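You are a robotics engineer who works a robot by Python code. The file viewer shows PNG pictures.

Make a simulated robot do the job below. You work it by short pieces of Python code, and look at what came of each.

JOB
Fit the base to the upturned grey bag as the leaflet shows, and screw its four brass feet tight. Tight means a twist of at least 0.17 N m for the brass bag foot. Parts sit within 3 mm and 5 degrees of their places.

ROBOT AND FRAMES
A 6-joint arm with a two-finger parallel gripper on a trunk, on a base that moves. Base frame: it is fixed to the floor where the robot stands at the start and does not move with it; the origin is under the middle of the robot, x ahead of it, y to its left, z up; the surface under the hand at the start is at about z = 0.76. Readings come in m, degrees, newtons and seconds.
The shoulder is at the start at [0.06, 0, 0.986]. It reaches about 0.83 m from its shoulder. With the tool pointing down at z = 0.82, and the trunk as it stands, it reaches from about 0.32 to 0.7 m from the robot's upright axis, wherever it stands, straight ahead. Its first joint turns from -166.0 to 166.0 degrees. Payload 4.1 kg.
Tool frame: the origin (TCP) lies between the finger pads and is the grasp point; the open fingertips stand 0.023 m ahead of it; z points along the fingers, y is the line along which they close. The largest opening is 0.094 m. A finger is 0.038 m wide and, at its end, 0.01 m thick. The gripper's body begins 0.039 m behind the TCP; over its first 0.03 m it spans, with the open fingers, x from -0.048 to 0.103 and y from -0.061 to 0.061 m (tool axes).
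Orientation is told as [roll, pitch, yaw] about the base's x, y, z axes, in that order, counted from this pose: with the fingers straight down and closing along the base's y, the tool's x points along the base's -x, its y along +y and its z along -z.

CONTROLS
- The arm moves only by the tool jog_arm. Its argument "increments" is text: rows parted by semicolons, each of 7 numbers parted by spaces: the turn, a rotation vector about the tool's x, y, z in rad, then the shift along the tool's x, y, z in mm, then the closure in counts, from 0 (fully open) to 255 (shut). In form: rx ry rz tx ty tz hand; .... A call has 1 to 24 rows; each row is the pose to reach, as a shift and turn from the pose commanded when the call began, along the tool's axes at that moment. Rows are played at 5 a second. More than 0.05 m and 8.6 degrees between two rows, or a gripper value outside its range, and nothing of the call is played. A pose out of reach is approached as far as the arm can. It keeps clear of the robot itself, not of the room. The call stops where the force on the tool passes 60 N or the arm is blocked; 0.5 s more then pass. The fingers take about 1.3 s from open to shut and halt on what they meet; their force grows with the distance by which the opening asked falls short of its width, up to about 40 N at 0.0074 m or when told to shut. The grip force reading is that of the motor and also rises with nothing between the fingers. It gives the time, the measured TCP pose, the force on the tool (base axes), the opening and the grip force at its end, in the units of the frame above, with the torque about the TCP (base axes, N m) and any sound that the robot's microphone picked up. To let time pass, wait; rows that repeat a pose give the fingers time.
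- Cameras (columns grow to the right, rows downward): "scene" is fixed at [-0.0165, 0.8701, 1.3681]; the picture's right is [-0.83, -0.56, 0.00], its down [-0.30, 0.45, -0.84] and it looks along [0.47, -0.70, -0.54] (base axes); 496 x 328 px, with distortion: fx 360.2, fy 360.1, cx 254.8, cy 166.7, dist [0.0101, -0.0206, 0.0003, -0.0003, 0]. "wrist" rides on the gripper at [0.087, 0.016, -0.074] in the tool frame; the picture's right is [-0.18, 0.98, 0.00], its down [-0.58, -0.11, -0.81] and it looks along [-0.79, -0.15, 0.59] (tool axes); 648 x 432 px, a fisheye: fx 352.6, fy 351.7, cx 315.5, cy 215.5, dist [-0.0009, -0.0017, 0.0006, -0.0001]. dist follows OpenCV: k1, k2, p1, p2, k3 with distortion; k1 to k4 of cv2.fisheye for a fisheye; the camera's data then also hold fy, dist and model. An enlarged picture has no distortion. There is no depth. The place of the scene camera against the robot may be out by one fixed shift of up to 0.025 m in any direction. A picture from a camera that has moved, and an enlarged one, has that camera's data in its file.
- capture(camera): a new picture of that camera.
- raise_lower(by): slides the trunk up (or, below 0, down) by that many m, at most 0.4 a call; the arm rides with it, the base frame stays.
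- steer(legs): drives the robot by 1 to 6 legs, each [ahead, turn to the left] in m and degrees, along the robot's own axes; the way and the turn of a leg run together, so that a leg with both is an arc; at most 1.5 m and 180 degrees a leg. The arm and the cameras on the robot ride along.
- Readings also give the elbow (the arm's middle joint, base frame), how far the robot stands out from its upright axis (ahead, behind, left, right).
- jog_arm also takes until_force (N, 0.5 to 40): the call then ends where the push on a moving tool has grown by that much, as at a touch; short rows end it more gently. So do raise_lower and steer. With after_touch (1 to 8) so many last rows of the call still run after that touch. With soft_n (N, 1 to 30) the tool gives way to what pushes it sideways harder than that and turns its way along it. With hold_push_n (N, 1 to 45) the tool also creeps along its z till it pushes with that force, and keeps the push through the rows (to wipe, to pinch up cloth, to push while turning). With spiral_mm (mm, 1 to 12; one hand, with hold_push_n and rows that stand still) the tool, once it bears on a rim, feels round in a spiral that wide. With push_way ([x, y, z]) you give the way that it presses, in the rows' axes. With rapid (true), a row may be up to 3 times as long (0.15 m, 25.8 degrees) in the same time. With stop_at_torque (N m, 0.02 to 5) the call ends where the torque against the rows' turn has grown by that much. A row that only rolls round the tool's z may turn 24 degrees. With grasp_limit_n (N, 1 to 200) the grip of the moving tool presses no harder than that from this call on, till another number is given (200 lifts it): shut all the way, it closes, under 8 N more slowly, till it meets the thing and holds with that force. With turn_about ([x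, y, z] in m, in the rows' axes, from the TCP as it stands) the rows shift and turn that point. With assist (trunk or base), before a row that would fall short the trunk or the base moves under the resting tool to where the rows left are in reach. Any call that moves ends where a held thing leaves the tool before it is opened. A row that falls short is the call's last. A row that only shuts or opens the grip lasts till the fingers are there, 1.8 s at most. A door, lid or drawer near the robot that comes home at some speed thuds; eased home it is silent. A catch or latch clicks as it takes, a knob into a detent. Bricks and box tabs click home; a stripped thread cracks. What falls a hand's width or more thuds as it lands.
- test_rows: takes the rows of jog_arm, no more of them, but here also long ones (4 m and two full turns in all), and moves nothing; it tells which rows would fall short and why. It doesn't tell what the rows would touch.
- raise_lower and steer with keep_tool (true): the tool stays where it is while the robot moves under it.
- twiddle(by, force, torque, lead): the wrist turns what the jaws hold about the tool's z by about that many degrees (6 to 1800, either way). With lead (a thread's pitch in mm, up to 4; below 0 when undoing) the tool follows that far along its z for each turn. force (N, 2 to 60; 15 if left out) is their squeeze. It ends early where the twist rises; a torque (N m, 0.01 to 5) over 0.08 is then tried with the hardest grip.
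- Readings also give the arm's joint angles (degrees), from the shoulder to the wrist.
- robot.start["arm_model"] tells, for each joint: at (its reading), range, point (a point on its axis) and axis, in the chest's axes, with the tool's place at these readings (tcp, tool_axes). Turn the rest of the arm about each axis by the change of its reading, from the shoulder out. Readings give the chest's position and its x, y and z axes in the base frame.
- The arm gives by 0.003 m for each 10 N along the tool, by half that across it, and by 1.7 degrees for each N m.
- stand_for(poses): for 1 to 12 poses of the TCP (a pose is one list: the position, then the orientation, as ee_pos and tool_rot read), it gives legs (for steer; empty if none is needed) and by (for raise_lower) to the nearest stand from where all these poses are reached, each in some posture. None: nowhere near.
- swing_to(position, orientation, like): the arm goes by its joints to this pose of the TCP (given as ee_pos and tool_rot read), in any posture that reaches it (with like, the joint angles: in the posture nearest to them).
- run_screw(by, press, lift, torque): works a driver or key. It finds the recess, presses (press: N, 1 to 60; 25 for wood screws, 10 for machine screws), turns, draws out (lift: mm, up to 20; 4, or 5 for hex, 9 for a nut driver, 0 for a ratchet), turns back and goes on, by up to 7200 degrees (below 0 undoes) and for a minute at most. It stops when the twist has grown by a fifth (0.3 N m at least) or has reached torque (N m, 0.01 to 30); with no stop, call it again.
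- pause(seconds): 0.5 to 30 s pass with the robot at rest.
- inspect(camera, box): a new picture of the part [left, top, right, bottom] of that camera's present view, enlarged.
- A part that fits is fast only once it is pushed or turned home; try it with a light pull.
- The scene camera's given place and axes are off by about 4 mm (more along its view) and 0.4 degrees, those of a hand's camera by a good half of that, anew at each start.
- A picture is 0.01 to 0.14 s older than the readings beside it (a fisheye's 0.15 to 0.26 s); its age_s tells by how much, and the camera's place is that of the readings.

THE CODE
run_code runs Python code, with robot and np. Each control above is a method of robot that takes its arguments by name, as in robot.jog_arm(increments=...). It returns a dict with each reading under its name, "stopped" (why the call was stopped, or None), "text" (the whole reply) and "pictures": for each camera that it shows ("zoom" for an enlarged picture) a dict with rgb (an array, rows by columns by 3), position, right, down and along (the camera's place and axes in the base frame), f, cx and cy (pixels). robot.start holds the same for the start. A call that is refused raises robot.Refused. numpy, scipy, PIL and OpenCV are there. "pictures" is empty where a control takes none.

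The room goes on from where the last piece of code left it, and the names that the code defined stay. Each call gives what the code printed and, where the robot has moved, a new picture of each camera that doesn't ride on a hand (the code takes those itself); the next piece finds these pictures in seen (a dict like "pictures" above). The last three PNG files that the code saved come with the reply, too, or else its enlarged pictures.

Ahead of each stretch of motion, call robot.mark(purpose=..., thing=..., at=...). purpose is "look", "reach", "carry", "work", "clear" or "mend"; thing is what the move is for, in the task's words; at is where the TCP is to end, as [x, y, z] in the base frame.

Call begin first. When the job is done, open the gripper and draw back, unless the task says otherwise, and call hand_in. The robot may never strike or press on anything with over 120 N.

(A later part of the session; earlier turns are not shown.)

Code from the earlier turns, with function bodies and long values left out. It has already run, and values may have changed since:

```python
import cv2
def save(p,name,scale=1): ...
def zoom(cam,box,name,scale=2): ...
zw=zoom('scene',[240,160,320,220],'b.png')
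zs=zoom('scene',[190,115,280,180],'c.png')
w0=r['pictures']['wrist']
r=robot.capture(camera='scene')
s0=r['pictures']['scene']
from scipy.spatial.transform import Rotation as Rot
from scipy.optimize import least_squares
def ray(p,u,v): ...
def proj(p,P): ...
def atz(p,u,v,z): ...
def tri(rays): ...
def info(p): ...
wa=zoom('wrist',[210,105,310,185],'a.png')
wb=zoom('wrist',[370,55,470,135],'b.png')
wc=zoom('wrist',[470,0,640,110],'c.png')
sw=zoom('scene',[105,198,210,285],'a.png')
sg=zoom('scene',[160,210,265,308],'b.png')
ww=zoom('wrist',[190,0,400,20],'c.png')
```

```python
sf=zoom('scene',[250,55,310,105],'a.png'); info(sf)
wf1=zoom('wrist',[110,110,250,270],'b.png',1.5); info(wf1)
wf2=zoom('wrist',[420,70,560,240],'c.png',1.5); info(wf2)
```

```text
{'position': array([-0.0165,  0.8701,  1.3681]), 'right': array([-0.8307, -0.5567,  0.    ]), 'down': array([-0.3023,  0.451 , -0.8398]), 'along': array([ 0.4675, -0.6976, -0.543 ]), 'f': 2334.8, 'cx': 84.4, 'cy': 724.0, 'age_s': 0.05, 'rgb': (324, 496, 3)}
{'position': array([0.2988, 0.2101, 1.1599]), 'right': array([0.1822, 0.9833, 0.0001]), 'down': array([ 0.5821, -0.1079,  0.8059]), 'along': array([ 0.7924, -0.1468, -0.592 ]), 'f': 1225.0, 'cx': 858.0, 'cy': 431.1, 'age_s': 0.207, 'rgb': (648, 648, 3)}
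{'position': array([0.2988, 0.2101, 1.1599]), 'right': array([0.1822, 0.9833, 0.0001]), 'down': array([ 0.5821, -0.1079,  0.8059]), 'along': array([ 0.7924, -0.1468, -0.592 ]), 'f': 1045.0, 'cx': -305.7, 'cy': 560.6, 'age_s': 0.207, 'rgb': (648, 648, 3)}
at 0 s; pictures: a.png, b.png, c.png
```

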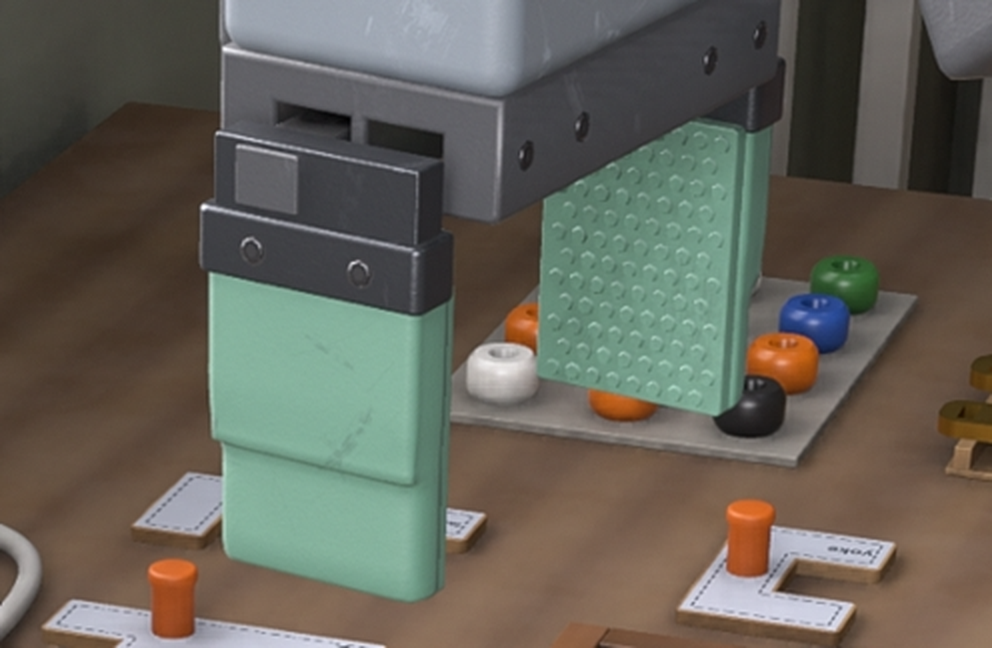

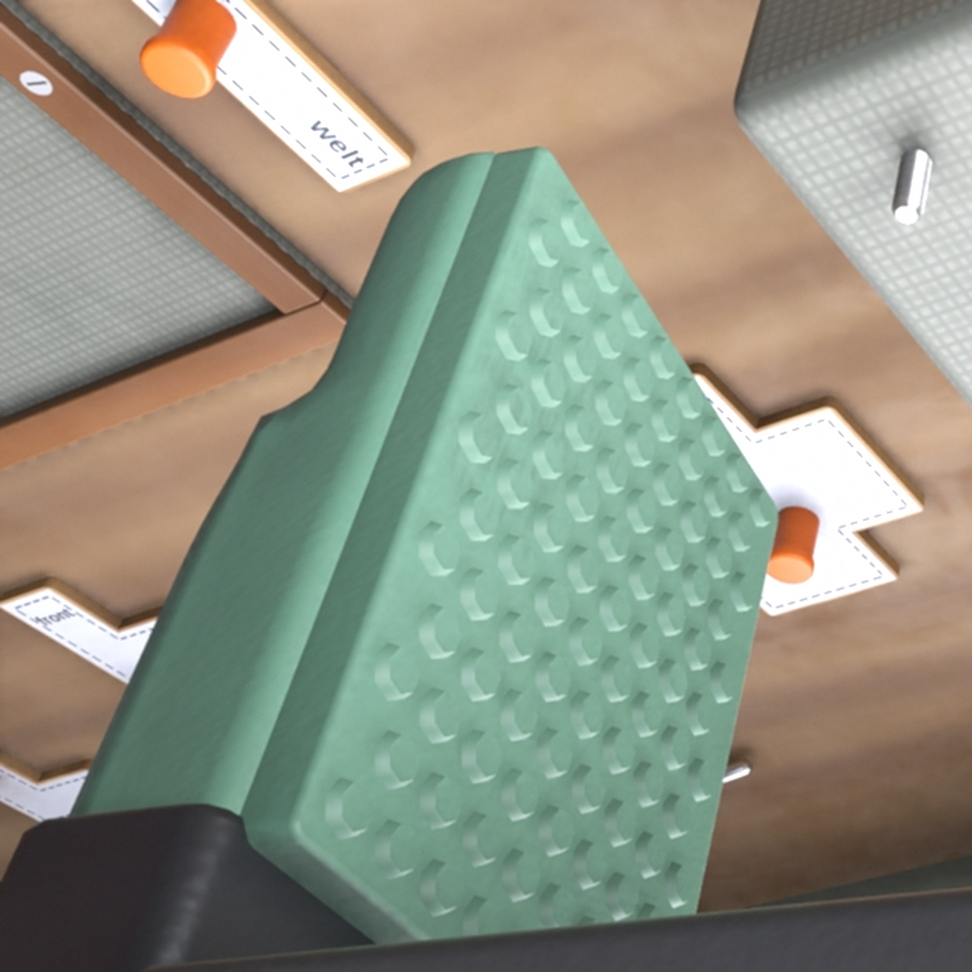

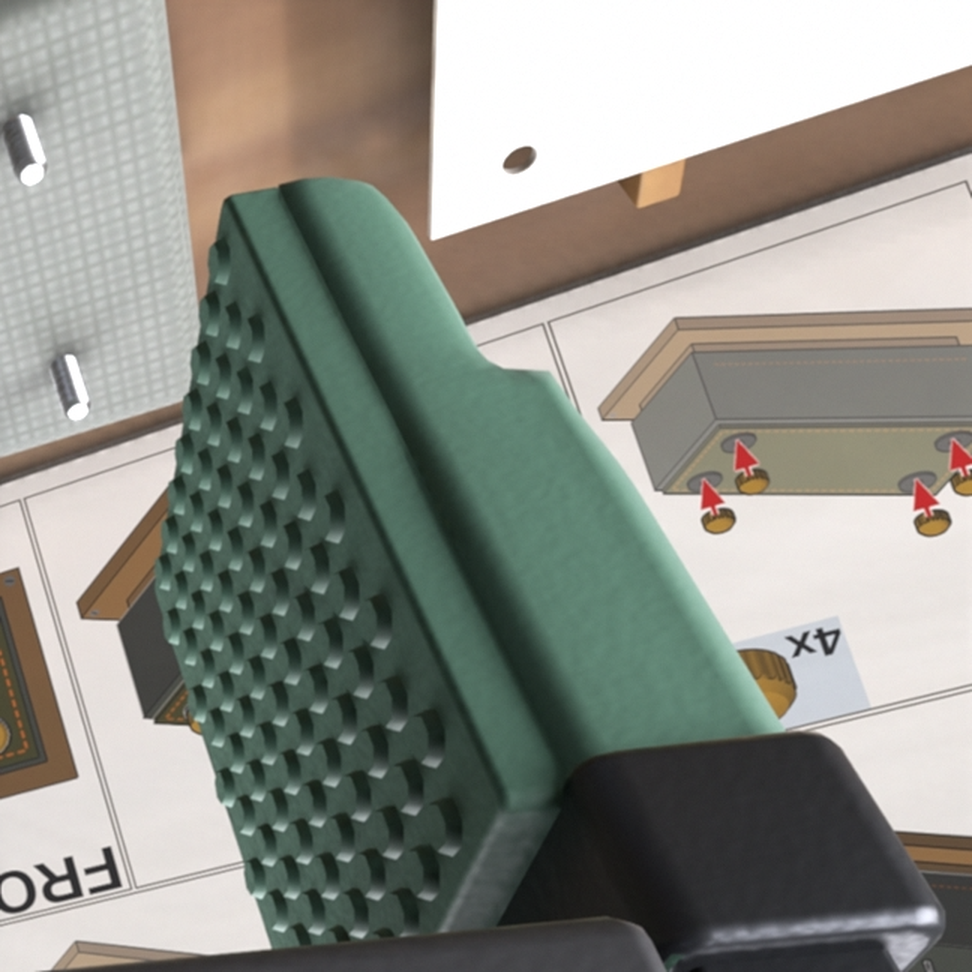

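```python
OBS=[]
def ob(p,cam,name,U,V,s=2,sig=1.0): OBS.append(dict(p={k:v for k,v in p.items() if k!='rgb'},cam=cam,name=name,u=(U+.5)/s-.5,v=(V+.5)/s-.5,sig=sig))
for n,(U,V) in dict(S1=(512,124),S2=(701,156),S3=(232,416),S4=(446,461)).items(): ob(zs,'s',n,U,V)
ob(wa,'w','S2',477,546);ob(wa,'w','S1',832,1007);ob(wb,'w','S4',572,488);ob(wb,'w','S3',680,1050)
for n,(U,V) in dict(W1=(593,86.5),W2=(752,128.5),W3=(243,473),W4=(425,533),WC1=(584,41),WC2=(825,102),WC3=(150,510),WC4=(432,605)).items(): ob(sw,'s',n,U,V)
for n,(U,V) in dict(W1=(152,962),W2=(164,800),W3=(805,743),W4=(920,516),WC1=(90,1018),WC2=(96,776),WC3=(863,767),WC4=(1062,403),G1=(188,508),G2=(213,195),G3=(1145,78),GC1=(79,638),GC2=(86,133),GC3=(1240,143)).items(): ob(wc,'w',n,U,V)
for n,(U,V) in dict(G1=(558,85),G2=(715,127),G3=(296,467),GC1=(537,28),GC2=(798,94),GC3=(189,515)).items(): ob(sg,'s',n,U,V)
for n,(U,V) in dict(T1=(621,115),T2=(391,540),A1=(521,105),TC1=(475,74),TC2=(206,518)).items(): ob(zw,'s',n,U,V)
for n,(U,V) in dict(T1=(115,626),T2=(1141,40),A1=(278,718),TC1=(237,866),TC2=(1245,355)).items(): ob(ww,'w',n,U,V)
for n,(U,V) in dict(B1=(525,155),B2=(581,126),B3=(709,60),B4=(759,34),F1=(539,376),F2=(720,415)).items(): ob(sf,'s',n,U,V,sig=2)
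for n,(U,V) in dict(B1=(1018,545),B2=(838,571),B3=(397,603),B4=(264,605)).items(): ob(w0,'w',n,U,V,sig=2)
ob(wf1,'w','F2',543,147,1.5,3);ob(wf1,'w','F1',779,508,1.5,3)
tcp0=np.array(robot.start['ee_pos'])
KNOWN={'F1':(tcp0+[.019,-.0475,-.023],.001),'F2':(tcp0+[-.019,-.0475,-.023],.001)}
CAL=np.zeros(12)
def corr(p,cam,c=None):
    c=CAL if c is None else c
    q=dict(p); M=np.stack([p['right'],p['down'],p['along']],1)
    if cam=='s': q['position']=np.array(p['position'])+c[0:3]; M2=M@Rot.from_rotvec(c[3:6]).as_matrix()
    else: q['position']=np.array(p['position'])+M@c[6:9]; M2=M@Rot.from_rotvec(c[9:12]).as_matrix()
    q['right'],q['down'],q['along']=M2.T
    return q
LEVEL=[['S1','S2','S3','S4'],['W1','W2','W3','W4','WC1','WC2','WC3','WC4'],['G1','G2','G3','GC1','GC2','GC3'],['T1','T2','TC1','TC2']]
def bundle(verbose=True):
    global CAL,PTS
    names=sorted({o['name'] for o in OBS})
    P0=[tri([ray(corr(o['p'],o['cam']),o['u'],o['v']) for o in OBS if o['name']==n])[0] for n in names]
    ix={n:i for i,n in enumerate(names)}
    def res(x):
        c=x[:12];P=x[12:].reshape(-1,3);r=[]
        for o in OBS: r+=list((proj(corr(o['p'],o['cam'],c),P[ix[o['name']]])[0]-[o['u'],o['v']])/(o['sig']*0.6))
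        r+=list(c/np.array([.015]*3+[.006]*3+[.002]*3+[.004]*3))
        for n,(Q,s) in KNOWN.items(): r+=list((P[ix[n]]-Q)/s)
        for L in LEVEL:
            z=np.array([P[ix[n],2] for n in L if n in ix]); r+=list((z-z.mean())/.0003)
        return np.array(r)
    s=least_squares(res,np.r_[CAL,np.ravel(P0)],x_scale=.001)
    CAL=s.x[:12];PTS={n:s.x[12:].reshape(-1,3)[i] for n,i in ix.items()}
    sd=np.sqrt(np.diag(np.linalg.inv(s.jac.T@s.jac)))
    if verbose:
        print('cal',CAL,'\nsd',sd[:12],'rms',np.sqrt(np.mean(s.fun[:2*len(OBS)]**2)))
        for n in names: print(n,PTS[n],sd[12:].reshape(-1,3)[ix[n]])
    return s
s=bundle()
for a,b in [('S1','S2'),('S3','S4'),('S1','S3'),('S2','S4'),('W1','W2'),('W3','W4'),('W1','W3'),('W2','W4'),('G1','G2'),('G1','G3'),('WC1','WC2'),('WC1','WC3'),('GC1','GC2'),('GC1','GC3')]:
    d=PTS[b]-PTS[a]; print(a,b,round(np.linalg.norm(d)*1000,1),round(np.degrees(np.arctan2(d[1],d[0])),2))
```

```text
cal [ 0.0107  0.0082 -0.0055  0.0031 -0.0002 -0.0003 -0.0021 -0.0003 -0.001  -0.0027  0.0009  0.002 ] 
sd [0.005  0.0083 0.0035 0.0015 0.0031 0.0026 0.0009 0.0008 0.0015 0.0023 0.0028 0.0022] rms 0.4244255854112042
A1 [0.4258 0.0872 0.7758] [0.0013 0.0013 0.0037]
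B1 [0.3578 0.2344 1.134 ] [0.0009 0.0011 0.001 ]
B2 [0.3578 0.2164 1.1341] [0.0009 0.001  0.001 ]
B3 [0.3581 0.1723 1.134 ] [0.0011 0.001  0.001 ]
B4 [0.3581 0.1542 1.1341] [0.0013 0.0014 0.0011]
F1 [0.4026 0.1466 1.0624] [0.0008 0.0007 0.0007]
F2 [0.3651 0.1462 1.0627] [0.0007 0.0007 0.0008]
G1 [0.4212 0.3821 0.7861] [0.0015 0.0026 0.0035]
G2 [0.3619 0.3687 0.7861] [0.0013 0.0025 0.0035]
G3 [0.3805 0.5601 0.7862] [0.0017 0.0046 0.0035]
GC1 [0.4474 0.3612 0.786 ] [0.0016 0.0024 0.0035]
GC2 [0.347  0.338  0.7861] [0.0012 0.0022 0.0035]
GC3 [0.3952 0.5902 0.786 ] [0.0018 0.005  0.0035]
S1 [0.5778 0.1059 0.8818] [0.0026 0.0012 0.0025]
S2 [0.5186 0.0924 0.8819] [0.002  0.0012 0.0025]
S3 [0.5371 0.2836 0.8821] [0.0022 0.0017 0.0025]
S4 [0.4779 0.2702 0.882 ] [0.0016 0.0015 0.0025]
T1 [0.4096 0.059  0.7627] [0.0012 0.0015 0.0038]
T2 [0.3653 0.2528 0.7627] [0.0011 0.0013 0.0038]
TC1 [0.4547 0.0633 0.7627] [0.0016 0.0015 0.0038]
TC2 [0.4076 0.2695 0.7623] [0.0013 0.0015 0.0038]
W1 [0.5594 0.4136 0.7852] [0.0027 0.003  0.0036]
W2 [0.5002 0.4001 0.7852] [0.0021 0.0029 0.0036]
W3 [0.5188 0.5915 0.7852] [0.0025 0.005  0.0036]
W4 [0.4595 0.578  0.7853] [0.0021 0.0048 0.0036]
WC1 [0.5797 0.3976 0.7851] [0.0029 0.0029 0.0036]
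WC2 [0.4888 0.3766 0.7852] [0.0019 0.0026 0.0036]
WC3 [0.5298 0.6147 0.7852] [0.0027 0.0053 0.0036]
WC4 [0.4394 0.5938 0.7852] [0.002  0.005  0.0036]
S1 S2 60.7 -167.15
S3 S4 60.7 -167.17
S1 S3 182.4 102.91
S2 S4 182.4 102.91
W1 W2 60.7 -167.11
W3 W4 60.8 -167.18
W1 W3 182.4 102.87
W2 W4 182.5 102.91
G1 G2 60.8 -167.25
G1 G3 182.6 102.86
WC1 WC2 93.3 -166.98
WC1 WC3 222.7 102.94
GC1 GC2 103.1 -166.98
GC1 GC3 234.9 102.84
at 0 s; pictures: none, as the robot has not moved
```

```python
AM=robot.start['arm_model']
def fk(q,chest=np.array([0.0,0,0.9859]),allp=False):
    T=np.eye(4);pts=[]
    for i in range(7):
        a=np.array(AM['axis'][i]);p=np.array(AM['point'][i])
        pts.append(T[:3,:3]@p+T[:3,3]+chest)
        if np.linalg.norm(a)<.5: continue
        R=Rot.from_rotvec(a/np.linalg.norm(a)*np.radians(q[i]-AM['at'][i])).as_matrix()
        M=np.eye(4);M[:3,:3]=R;M[:3,3]=p-R@p;T=T@M
    P=T[:3,:3]@np.array(AM['tcp'])+T[:3,3]+chest;R=T[:3,:3]@np.array(AM['tool_axes']).T
    return (P,R,pts) if allp else (P,R)
def ik(P,R,q0,dz=0):
    ch=np.array([0,0,.9859+dz])
    def f(x):
        p,r=fk(np.insert(x,2,0),ch);return np.r_[(p-P)*5,Rot.from_matrix(r@R.T).as_rotvec()]
    s=least_squares(f,np.delete(np.array(q0,float),2));return np.insert(s.x,2,0).round(1),round(s.cost,6)
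R0=np.diag([-1.,1,-1])
def Rrpy(rpy): return Rot.from_euler('xyz',rpy,degrees=True).as_matrix()@R0
def rpyR(R): return Rot.from_matrix(R@R0.T).as_euler('xyz',degrees=True)
th=np.radians(12.9);e1=np.array([np.cos(th),np.sin(th),0]);e2=np.array([-np.sin(th),np.cos(th),0]);up=np.array([0,0,1.])
Rup=np.stack([e2,up,e1],1);Rdn=np.stack([-e2,-up,e1],1)
for dz in [0,-.1,-.2,-.3]:
  for nm,R in [('up',Rup)]:
    for P in [[.31,.447,.79],[.465,.175,.89],[.465,.175,.93]]:
        print(dz,nm,P,ik(np.array(P),R,[-60,40,0,120,-100,70,0],dz),ik(np.array(P),R,[-60,40,0,120,60,-70,0],dz))
te=zoom('scene',[215,200,300,328],'a.png')
tl=zoom('scene',[230,0,350,110],'b.png')
```

```text
0 up [0.31, 0.447, 0.79] (array([ -79.2,   61.1,    0. ,  103.6, -112.9,   83.9, -104.1]), np.float64(0.0)) (array([-79.2,  61.1,   0. , 103.6,  67.1, -83.9,  75.9]), np.float64(0.0))
0 up [0.465, 0.175, 0.89] (array([ -30.2,   34.4,    0. ,  141.1, -162.6,   85.7,  -91.3]), np.float64(0.0)) (array([-30.2,  34.4,   0. , 141. ,  17.4, -85.7,  88.6]), np.float64(0.0))
0 up [0.465, 0.175, 0.93] (array([ -30.2,   25.3,    0. ,  143.2, -162.3,   79. ,  -93.5]), np.float64(0.0)) (array([-30.2,  25.3,   0. , 143.1,  17.7, -79. ,  86.5]), np.float64(0.0))
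-0.1 up [0.31, 0.447, 0.79] (array([ -79.2,   44.6,    0. ,  111.5, -111.8,   80.6, -112.2]), np.float64(0.0)) (array([-79.2,  44.6,   0. , 111.4,  68.2, -80.6,  67.8]), np.float64(0.0))
-0.1 up [0.465, 0.175, 0.89] (array([ -30.2,   12. ,    0. ,  144.3, -161.2,   67.4,  -97.5]), np.float64(0.0)) (array([-30.2,  12. ,   0. , 144.3,  18.9, -67.4,  82.5]), np.float64(0.0))
-0.1 up [0.465, 0.175, 0.93] (array([ -30.2,    4. ,    0. ,  143.6, -159.7,   59.2, -100.7]), np.float64(0.0)) (array([-30.2,   4. ,   0. , 143.6,  20.3, -59.2,  79.3]), np.float64(0.0))
-0.2 up [0.31, 0.447, 0.79] (array([ -79.2,   29.6,    0. ,  114. , -109.4,   76.2, -124. ]), np.float64(0.0)) (array([-79.2,  29.6,   0. , 114. ,  70.6, -76.2,  55.9]), np.float64(0.0))
-0.2 up [0.465, 0.175, 0.89] (array([ -30.2,   -6. ,    0. ,  140.5, -156. ,   47.1, -106.9]), np.float64(0.0)) (array([-30.2,  -6. ,   0. , 140.5,  24. , -47.1,  73.1]), np.float64(0.0))
-0.2 up [0.465, 0.175, 0.93] (array([ -30.3,  -11.1,    0. ,  137.2, -152.1,   39.6, -112.2]), np.float64(0.0)) (array([-30.2, -11.1,   0. , 137.2,  27.9, -39.5,  67.8]), np.float64(0.0))
-0.3 up [0.31, 0.447, 0.79] (array([ -79.2,   17.7,    0. ,  111. , -105.3,   71.8, -138.8]), np.float64(0.0)) (array([-79.2,  17.7,   0. , 111. ,  74.7, -71.7,  41.2]), np.float64(0.0))
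-0.3 up [0.465, 0.175, 0.89] (array([ -30.3,  -16.3,    0. ,  130.6, -142.8,   29.6, -123.4]), np.float64(0.0)) (array([-30.2, -16.3,   0. , 130.6,  37.2, -29.6,  56.6]), np.float64(0.0))
-0.3 up [0.465, 0.175, 0.93] (array([ -30.3,  -18.3,    0. ,  125.3, -133.1,   24.1, -134.3]), np.float64(0.0)) (array([-30.2, -18.3,   0. , 125.3,  46.9, -24.1,  45.7]), np.float64(0.0))
at 0 s; pictures: a.png, b.png
```

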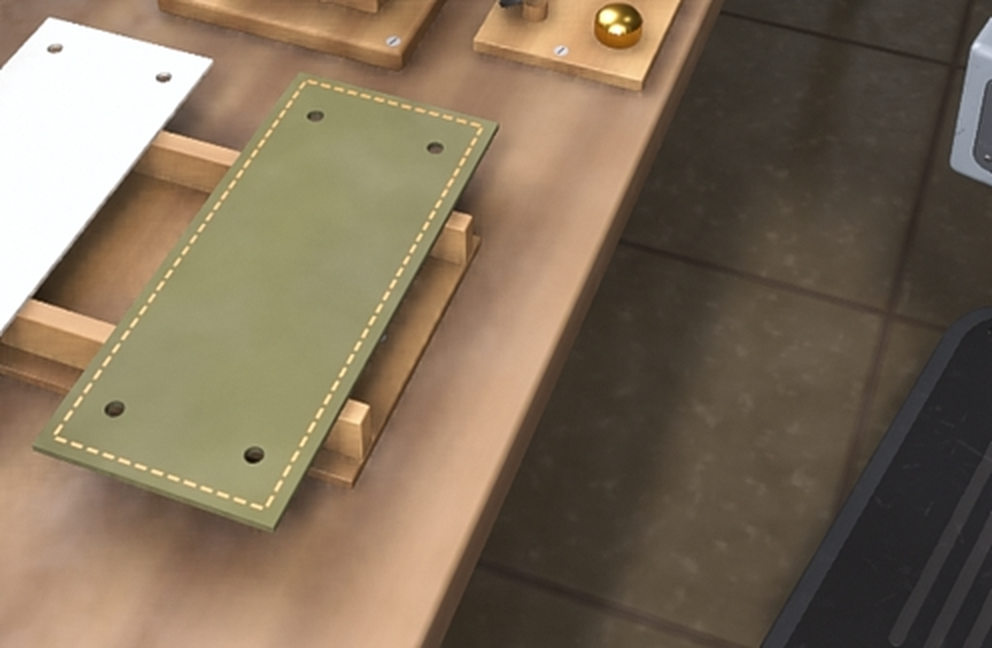

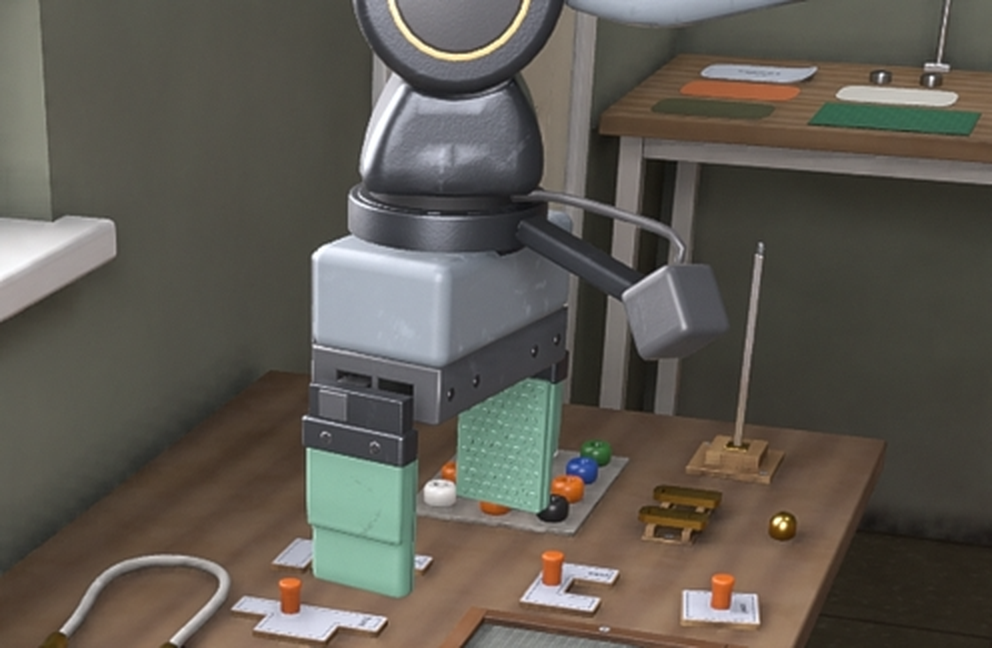

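```python
C0=np.mean([PTS['S%d'%i] for i in (1,2,3,4)],0)
def loc(P): d=np.array(P)-C0; return np.array([d@e1,d@e2,P[2]])
for nm,p,U,V,z in [('edge',te,425,640,.755),('edge',te,715,5,.755),('gc4',te,275,524,.786),('gc2',te,498,122,.786),('rackbase',te,353,483,.759),('rail',te,362,422,.783),('leafL',s0,232,490,.757),('leafR',s0,394,310,.757)]:
    print(nm,loc(atz(corr(p,'s'),U/2,V/2,z)))
for n in ['WC1','WC2','WC3','WC4','A1']: print(n,loc(PTS[n]))
LAST=robot.start
CMD=[np.array(LAST['ee_pos'],float),Rrpy(LAST['tool_rot']),0]
def meas(r=None):
    r=r or LAST; return np.array(r['ee_pos'],float),Rrpy(r['tool_rot'])
def cnt(w): return int(round(np.clip(255*(1-w/0.094),0,255)))
def mkrows(poses):
    P0,Rc,_=CMD
    return '; '.join(' '.join('%.5f'%x for x in Rot.from_matrix(Rc.T@R).as_rotvec())+' '+' '.join('%.2f'%x for x in Rc.T@(P-P0)*1000)+' %d'%round(g) for P,R,g in poses)
def plan(wps,step=.04,ang=7.5,n=None,ease=True,blend=True):
    W=[tuple(CMD)]
    for P,R,g in wps: W.append((np.array(P,float),W[-1][1] if R is None else R,W[-1][2] if g is None else g))
    L=[max(np.linalg.norm(b[0]-a[0])/step,np.degrees(Rot.from_matrix(a[1].T@b[1]).magnitude())/ang,1e-3) for a,b in zip(W,W[1:])]
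    S=np.r_[0,np.cumsum(L)]
    def at(s):
        s=np.clip(s,0,S[-1]);i=min(np.searchsorted(S,s,side='right')-1,len(L)-1);t=(s-S[i])/L[i];a,b=W[i],W[i+1]
        return a[0]+t*(b[0]-a[0]),a[1]@Rot.from_rotvec(t*Rot.from_matrix(a[1].T@b[1]).as_rotvec()).as_matrix(),a[2]+t*(b[2]-a[2])
    n=n or min(24,int(np.ceil(S[-1]+(1.3 if ease else 0))))
    v=np.ones(n)
    if ease and n>=3: v[0]=.5;v[-1]=.35;v[-2]=min(v[-2],.85)
    ss=np.cumsum(v)/v.sum()*S[-1];out=[]
    for s in ss:
        P,R,g=at(s)
        h=min(.7,s,S[-1]-s)
        if blend and h>0: P=(at(s-h)[0]+2*P+at(s+h)[0])/4
        out.append((P,R,g))
    return out
def show(r):
    print('t',r['clock'],'stop',r['stopped'],'pos',r['ee_pos'],'rot',r['tool_rot'],'F',r['ft_force'],'T',r['wrist_torque'],'w',r['gripper_width'],'gf',r['grasp_force'],'q',r['joint angles'])
    ex=[l for l in r['text'].split('\n') if not any(l.startswith(k) for k in robot.start.keys())]
    if ex: print('  |',' | '.join(ex))
def play(poses,**kw):
    global LAST
    r=robot.jog_arm(increments=mkrows(poses),**kw);LAST=r
    if r['stopped'] or any(k in kw for k in ('hold_push_n','soft_n')): CMD[0],CMD[1]=meas(r);CMD[2]=poses[-1][2]
    else: CMD[:]=list(poses[-1])
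    show(r); print('  meas-cmd mm',((meas()[0]-CMD[0])*1000).round(1),'deg',np.degrees(Rot.from_matrix(meas()[1]@CMD[1].T).as_rotvec()).round(2))
    return r
def go(wps,step=.04,ang=7.5,n=None,ease=True,blend=True,**kw): return play(plan(wps,step,ang,n,ease,blend),**kw)
Wc=np.mean([PTS['W%d'%i] for i in (1,2,3,4)],0); print(Wc)
Rw=Rrpy([0,0,12.9-90])
tgt=np.r_[(w0['position']+(Wc-w0['position'])*.988-e2*.02)[:2],.88]
print(tgt, robot.test_rows(increments=mkrows(plan([(tgt,Rw,0)])))['text'])
robot.mark(purpose='reach',thing='white base board',at=[tgt[0],tgt[1],.81])
r=go([(tgt,Rw,0)])
w1=robot.capture(camera='wrist')['pictures']['wrist'];save(w1,'a.png',2);info(w1)
```

```text
edge [-0.2034  0.425   0.755 ]
edge [-0.2061  0.0251  0.755 ]
gc4 [-0.1425  0.4203  0.786 ]
gc2 [-0.1422  0.1862  0.786 ]
rackbase [-0.1522  0.3751  0.759 ]
rail [-0.1523  0.3646  0.783 ]
leafL [0.1515 0.3408 0.757 ]
leafR [ 0.1731 -0.0872  0.757 ]
WC1 [0.0973 0.1927 0.7851]
WC2 [0.004  0.1925 0.7852]
WC3 [0.0971 0.4154 0.7852]
WC4 [0.0044 0.4153 0.7852]
A1 [-0.122  -0.0754  0.7758]
[0.5095 0.4958 0.7852]
[0.5114 0.4729 0.88  ] would fall short: row 12 (row 12: the arm is stretched; short by 0.006 m and 1.0 degrees; the last pose is in reach with the trunk moved by 0.05 m; with assist the robot looks for a place from which the rows are in reach)
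t 3.0 stop None pos [0.5099, 0.4677, 0.8827] rot [0.3, -0.1, -75.7] F [-0.8, 0.3, 0.8] T [-0.02, 0.0, 0.02] w 0.094 gf 0.1 q [-46.2, 77.7, 0.0, 11.1, -0.1, 90.9, 121.9]
  | out of reach, approached as far as the arm can: row 12 (row 12: the arm is stretched; short by 0.007 m and 1.0 degrees) | joints allow a turn about the tool's z of: [50.0, -290.0]
  meas-cmd mm [-1.5 -5.2  2.7] deg [-0.03 -0.32  1.4 ]
{'position': array([0.5048, 0.5562, 0.9572]), 'right': array([0.9979, 0.0647, 0.0036]), 'down': array([ 0.0354, -0.5906,  0.8061]), 'along': array([ 0.0543, -0.8043, -0.5917]), 'f': 352.6, 'cx': 315.5, 'cy': 215.5, 'fy': 351.7, 'dist': array([-0.0009, -0.0017,  0.0006, -0.0001]), 'model': 'fisheye', 'age_s': 0.223, 'rgb': (432, 648, 3)}
at 3 s; pictures: scene, a.png
```

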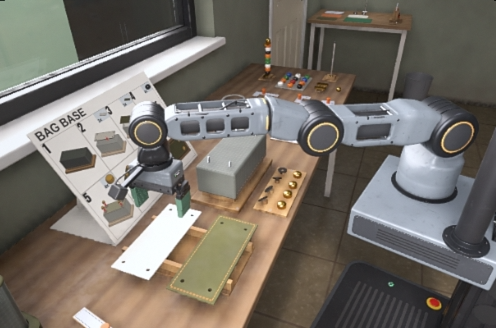

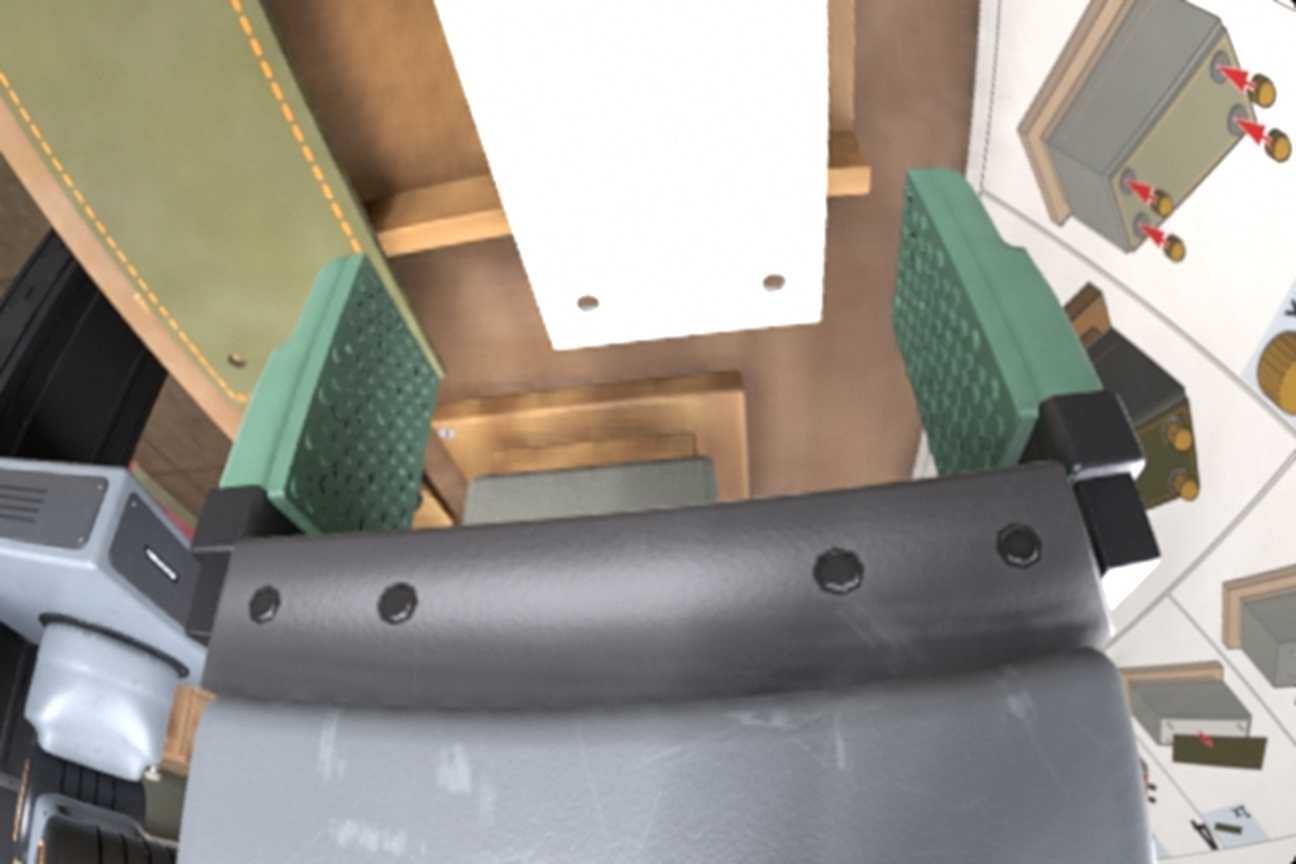

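```python
CMD[0],CMD[1]=meas()
w1a=zoom('wrist',[265,90,425,230],'a.png'); info(w1a)
w1b=zoom('wrist',[90,150,250,240],'b.png'); 
s1=zoom('scene',[110,160,215,225],'c.png')
print(LAST['text'])
```

```text
{'position': array([0.5048, 0.5562, 0.9572]), 'right': array([0.9979, 0.0647, 0.0036]), 'down': array([ 0.0354, -0.5906,  0.8061]), 'along': array([ 0.0543, -0.8043, -0.5917]), 'f': 1331.8, 'cx': 200.4, 'cy': 552.7, 'age_s': 0.223, 'rgb': (648, 648, 3)}
clock: 3.0
ee_pos: [0.5099, 0.4677, 0.8827]
tool_rot: [0.3, -0.1, -75.7]
ft_force: [-0.8, 0.3, 0.8]
wrist_torque: [-0.02, 0.0, 0.02]
gripper_width: 0.094
grasp_force: 0.1
joint angles: [-46.2, 77.7, 0.0, 11.1, -0.1, 90.9, 121.9]
elbow: [0.2763, 0.2267, 1.0145]
out of reach, approached as far as the arm can: row 12 (row 12: the arm is stretched; short by 0.007 m and 1.0 degrees)
joints allow a turn about the tool's z of: [50.0, -290.0]
trunk travel left (down, up): [-0.416, 0.174]
robot x, y, heading: [-0.0018, 0.0, 0.0]
stands out: [0.574, 0.255, 0.584, 0.268]
chest position: [0.0005, -0.0004, 0.9862]
chest axes: [[1.0, 0.0, 0.0], [0.0, 1.0, -0.0001], [0.0, 0.0001, 1.0]]
at 3 s; pictures: a.png, b.png, c.png
```

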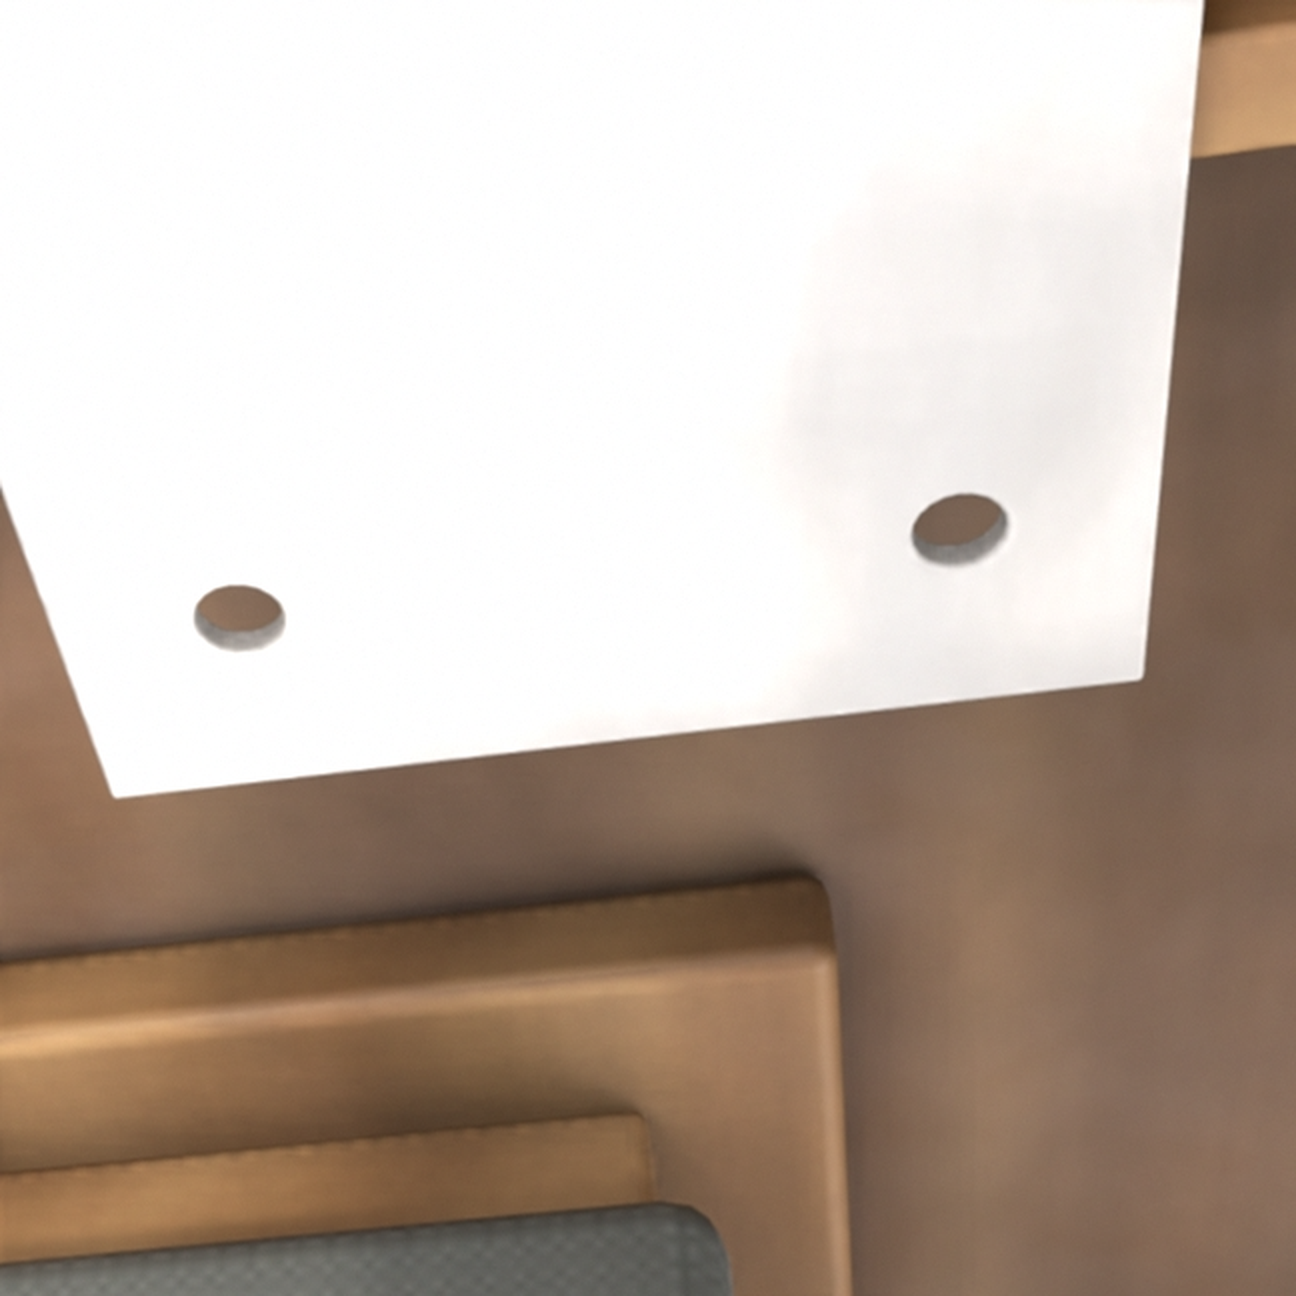

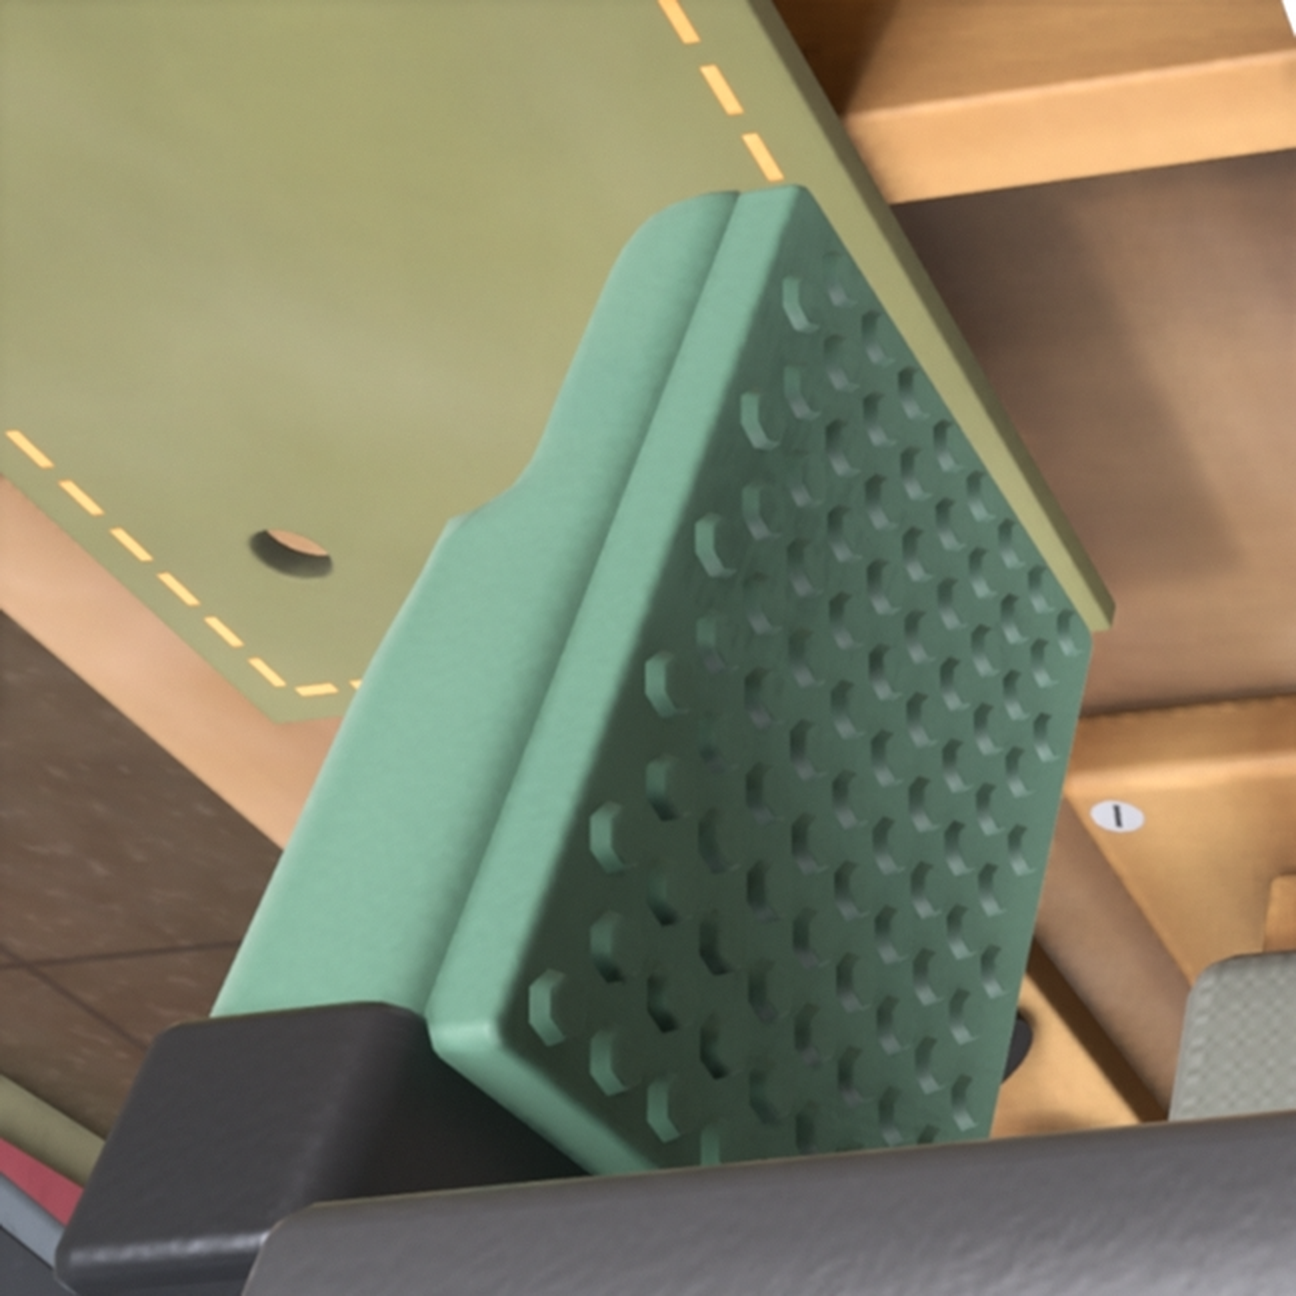

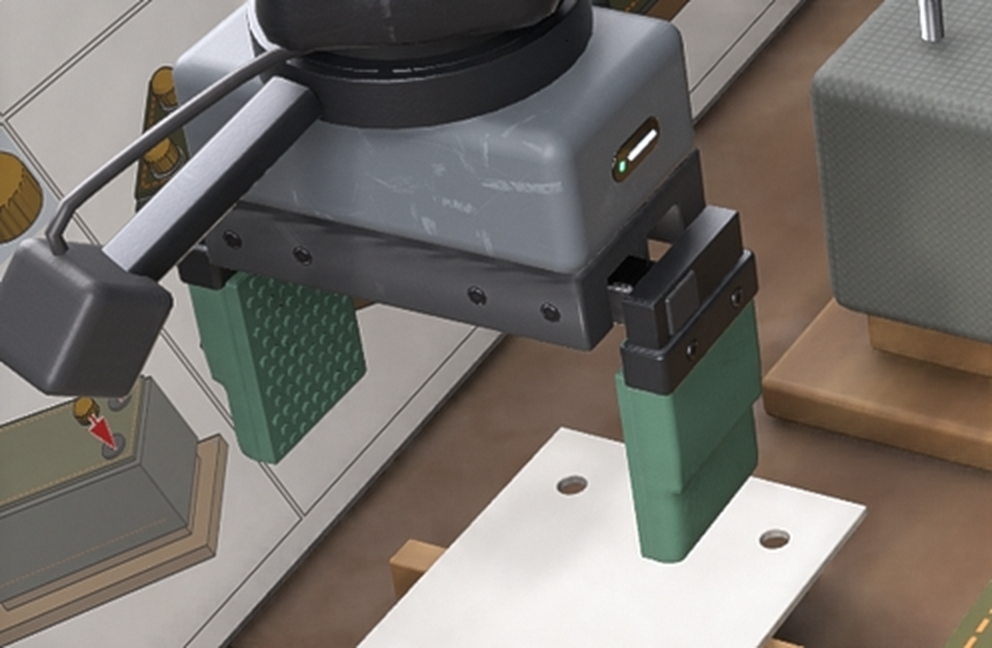

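```python
for n,(U,V) in dict(W2=(240,618),W1=(960,529.5),WC2=(115,799),WC1=(1143,679)).items(): ob(w1a,'w',n,U,V)
for n,(U,V) in dict(G2=(291,553.5),GC2=(277,723),GC1=(1112,629)).items(): ob(w1b,'w',n,U,V,sig=1.5)
def camM(p): return np.stack([p['right'],p['down'],p['along']],1)
# scene views of tool-fixed points: carry them from the start pose to the new pose
def toolob(p,wp,name,U,V,sig=2):
    ob(p,'s',name,U,V,sig=sig); R=camM(wp)@camM(w0).T; OBS[-1]['T']=(R,np.array(wp['position'])-R@np.array(w0['position']))
for n,(U,V) in dict(B1=(233,240),B2=(302,255.5),B3=(477,296),B4=(550,312.5)).items(): toolob(s1,w1,n,U,V)
KNOWN={'F1':(tcp0+[.021,-.0475,-.023],.001),'F2':(tcp0+[-.017,-.0475,-.023],.001)}
def bundle(verbose=True):
    global CAL,PTS
    names=sorted({o['name'] for o in OBS})
    P0=[PTS[n] if n in PTS else tri([ray(corr(o['p'],o['cam']),o['u'],o['v']) for o in OBS if o['name']==n and 'T' not in o])[0] for n in names]
    ix={n:i for i,n in enumerate(names)}
    def res(x):
        c=x[:12];P=x[12:].reshape(-1,3);r=[]
        for o in OBS:
            Q=P[ix[o['name']]]
            if 'T' in o: Q=o['T'][0]@Q+o['T'][1]
            r+=list((proj(corr(o['p'],o['cam'],c),Q)[0]-[o['u'],o['v']])/(o['sig']*0.6))
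        r+=list(c/np.array([.015]*3+[.006]*3+[.002]*3+[.004]*3))
        for n,(Q,s) in KNOWN.items(): r+=list((P[ix[n]]-Q)/s)
        for L in LEVEL:
            z=np.array([P[ix[n],2] for n in L if n in ix]); r+=list((z-z.mean())/.0003)
        return np.array(r)
    s=least_squares(res,np.r_[CAL,np.ravel(P0)],x_scale=.001)
    CAL=s.x[:12];PTS={n:s.x[12:].reshape(-1,3)[i] for n,i in ix.items()}
    sd=np.sqrt(np.diag(np.linalg.inv(s.jac.T@s.jac)))
    print('cal',CAL,'\nsd',sd[:12],'rms',np.sqrt(np.mean(s.fun[:2*len(OBS)]**2)))
    if verbose:
        for n in names: print(n,PTS[n],sd[12:].reshape(-1,3)[ix[n]])
    return s
s=bundle()
def dims():
  for a,b in [('S1','S2'),('S1','S3'),('S2','S4'),('W1','W2'),('W1','W3'),('G1','G3'),('WC1','WC2'),('WC3','WC4'),('WC1','WC3'),('GC1','GC2'),('GC1','GC3')]:
    d=PTS[b]-PTS[a]; print(a,b,round(np.linalg.norm(d)*1000,1),round(np.degrees(np.arctan2(d[1],d[0])),2))
dims()
c=corr(w1a,'w');print('hole dia',np.linalg.norm(atz(c,194/2,618/2,PTS['W2'][2])-atz(c,286/2,618/2,PTS['W2'][2])))
```

```text
cal [ 0.0186 -0.0048 -0.0107  0.0035 -0.0015  0.0009 -0.0024  0.0004  0.0026 -0.004   0.0016  0.0026] 
sd [0.0018 0.0018 0.0013 0.0013 0.0021 0.0015 0.0007 0.0007 0.0008 0.0014 0.0018 0.0015] rms 0.41530984498747703
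A1 [0.4272 0.0888 0.7812] [0.0007 0.0006 0.001 ]
B1 [0.3598 0.2331 1.1331] [0.0006 0.0007 0.0008]
B2 [0.3598 0.2154 1.1332] [0.0006 0.0006 0.0008]
B3 [0.3599 0.1723 1.1331] [0.0007 0.0007 0.0008]
B4 [0.3599 0.1547 1.1333] [0.0007 0.0007 0.0008]
F1 [0.4042 0.1468 1.0626] [0.0006 0.0006 0.0007]
F2 [0.3673 0.1465 1.0629] [0.0006 0.0006 0.0007]
G1 [0.4226 0.3784 0.7916] [0.0005 0.0006 0.0009]
G2 [0.3643 0.3652 0.7916] [0.0006 0.0007 0.0008]
G3 [0.3827 0.5532 0.7916] [0.0008 0.0008 0.0008]
GC1 [0.4485 0.3578 0.7915] [0.0005 0.0005 0.0008]
GC2 [0.3497 0.3351 0.7914] [0.0005 0.0007 0.0008]
GC3 [0.3971 0.5828 0.7915] [0.0008 0.0008 0.0008]
S1 [0.5764 0.1071 0.8856] [0.0006 0.0003 0.0009]
S2 [0.5182 0.0939 0.8856] [0.0006 0.0004 0.0009]
S3 [0.5363 0.2817 0.8859] [0.0004 0.0003 0.0008]
S4 [0.4782 0.2684 0.8858] [0.0004 0.0004 0.0008]
T1 [0.4113 0.0611 0.7684] [0.0007 0.0006 0.0009]
T2 [0.3678 0.2514 0.7684] [0.0005 0.0006 0.0009]
TC1 [0.4557 0.0653 0.7684] [0.0007 0.0005 0.0009]
TC2 [0.4094 0.2678 0.768 ] [0.0005 0.0005 0.0009]
W1 [0.5585 0.4094 0.7908] [0.0004 0.0004 0.0009]
W2 [0.5002 0.3961 0.7908] [0.0004 0.0005 0.0009]
W3 [0.5184 0.584  0.7908] [0.0008 0.0007 0.0009]
W4 [0.4602 0.5708 0.7909] [0.0008 0.0007 0.0009]
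WC1 [0.5784 0.3936 0.7908] [0.0004 0.0004 0.0009]
WC2 [0.4892 0.373  0.7907] [0.0004 0.0005 0.0009]
WC3 [0.5293 0.6069 0.7908] [0.0008 0.0007 0.0009]
WC4 [0.4405 0.5863 0.7908] [0.0008 0.0008 0.0009]
S1 S2 59.6 -167.17
S1 S3 179.1 102.92
S2 S4 179.1 102.91
W1 W2 59.8 -167.18
W1 W3 179.2 102.92
G1 G3 179.3 102.87
WC1 WC2 91.5 -167.03
WC3 WC4 91.1 -166.99
WC1 WC3 218.9 102.96
GC1 GC2 101.3 -167.07
GC1 GC3 230.9 102.86
hole dia 0.007742135398163656
at 3 s; pictures: none, as the robot has not moved
```

```python
C0=np.mean([PTS['S%d'%i] for i in (1,2,3,4)],0);Wc=np.mean([PTS['W%d'%i] for i in (1,2,3,4)],0);Gc=(PTS['G2']+PTS['G3'])/2
print(C0,Wc,Gc)
D=np.array([.0019,0,0])
def Rtilt(axis,deg,R): return Rot.from_rotvec(np.array(axis)*np.radians(deg)).as_matrix()@R
for off in (.02,.025):
  for lean in (0,3,5,7):
    R=Rtilt(e1,lean,Rw); P=Wc-e2*off-R[:,2]*.016-D
    print(off,lean,ik(P,R,LAST['joint angles'])[0],robot.test_rows(increments=mkrows([(P,R,0)]))['text'])
Rg=Rtilt(e2,13,Rup);print(Rg[:,2])
Pg=Gc+e1*.051-Rg[:,2]*.110
Pp=C0-e1*.059+up*.0
def pl(P,R): return list(map(float,np.r_[P,rpyR(R)]))
poses=[pl(Wc+up*.016,Rw),pl(Pg,Rg),pl(Pg-Rg[:,2]*.03,Rg),pl(Pp,Rup),pl(Pp+up*.03,Rup),pl(Pp-e1*.03,Rup),pl([.355,.225,.795],Rrpy([0,0,13])),pl([.385,.08,.795],Rrpy([0,0,13]))]
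print(robot.stand_for(poses=poses))
print(robot.stand_for(poses=poses[1:]))
print(robot.test_rows(increments=mkrows([(C0+up*.08,Rw,0),(Pg+up*.1-e1*.02,Rtilt(e2,40,Rup),0),(Pg-Rg[:,2]*.03,Rg,0),(Pg,Rg,0),(Pg+up*.12,Rup,0),(Pp+up*.03,Rup,0),(Pp,Rup,0),(Pp-e1*.03,Rup,0)]))['text'])
```

```text
[0.5273 0.1878 0.8857] [0.5094 0.4901 0.7908] [0.3735 0.4592 0.7916]
0.02 0 [-46.2  85.7   0.    8.6  -0.   85.7 123.3] every row is in reach
0.02 3 [-45.4  91.6   0.   -2.7   2.5  89.5 122.5] every row is in reach
0.02 5 [-44.9  93.8   0.   -6.8   4.2  90.4 122.1] every row is in reach
0.02 7 [-44.4  95.6   0.  -10.2   6.   90.9 121.8] every row is in reach
0.025 0 [-45.8  89.4   0.    1.5  -0.   89.1 122.9] every row is in reach
0.025 3 [-45.   93.3   0.   -5.9   2.5  91.  122.2] every row is in reach
0.025 5 [-44.5  95.1   0.   -9.4   4.3  91.6 121.9] every row is in reach
0.025 7 [-44.   96.7   0.  -12.4   6.   92.  121.5] every row is in reach
[ 0.9498  0.2175 -0.225 ]
{'stopped': None, 'text': 'legs: [[0.0, -90.0], [-0.15, 0.0], [0.0, 90.0]]\nby: 0.1', 'legs': [[0.0, -90.0], [-0.15, 0.0], [0.0, 90.0]], 'by': 0.1, 'pictures': {}}
{'stopped': None, 'text': 'legs: []\nby: 0.0', 'legs': [], 'by': 0.0, 'pictures': {}}
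would fall short: row 2, 3, 4, 5, 6, 7, 8 (row 2: joint 6 at its end (1 is at the shoulder); short by 0.105 m and 15.0 degrees; another posture of the arm reaches the last pose; with assist the robot looks for a place from which the rows are in reach)
at 3 s; pictures: scene
```

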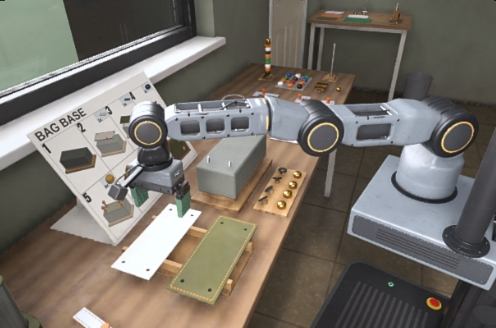

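```python
c=corr(w1b,'w')
for U,V in [(850,117),(1290,50),(895,203)]: print('rail',(atz(c,U/2,V/2,.7888)-Wc)@e2)
Pw=Wc-e2*.023-D
r=go([(Pw+up*.030,Rw,0)],step=.02)
w2=robot.capture(camera='wrist')['pictures']['wrist'];save(w2,'a.png',2);info(w2)
w2a=zoom('wrist',[150,90,290,250],'b.png',1.5)
w2b=zoom('wrist',[370,70,510,240],'c.png',1.5)
```

```text
rail -0.04916968589481589
rail -0.04891045403263857
rail -0.05864338804390639
t 4.5 stop None pos [0.5101, 0.4679, 0.8215] rot [0.0, 0.0, -77.0] F [0.3, 0.3, -0.4] T [0.02, 0.01, -0.02] w 0.094 gf 0.0 q [-46.0, 76.2, 0.0, 24.4, 0.1, 79.3, 123.0]
  | joints allow a turn about the tool's z of: [50.0, -290.0]
  meas-cmd mm [-2.5  0.2  0.7] deg [0.  0.  0.1]
{'position': array([0.5089, 0.5555, 0.8958]), 'right': array([ 0.9991,  0.0431, -0.0004]), 'down': array([ 0.0258, -0.5918,  0.8056]), 'along': array([ 0.0345, -0.8049, -0.5924]), 'f': 352.6, 'cx': 315.5, 'cy': 215.5, 'fy': 351.7, 'dist': array([-0.0009, -0.0017,  0.0006, -0.0001]), 'model': 'fisheye', 'age_s': 0.222, 'rgb': (432, 648, 3)}
at 4 s; pictures: scene, a.png, b.png, c.png
```

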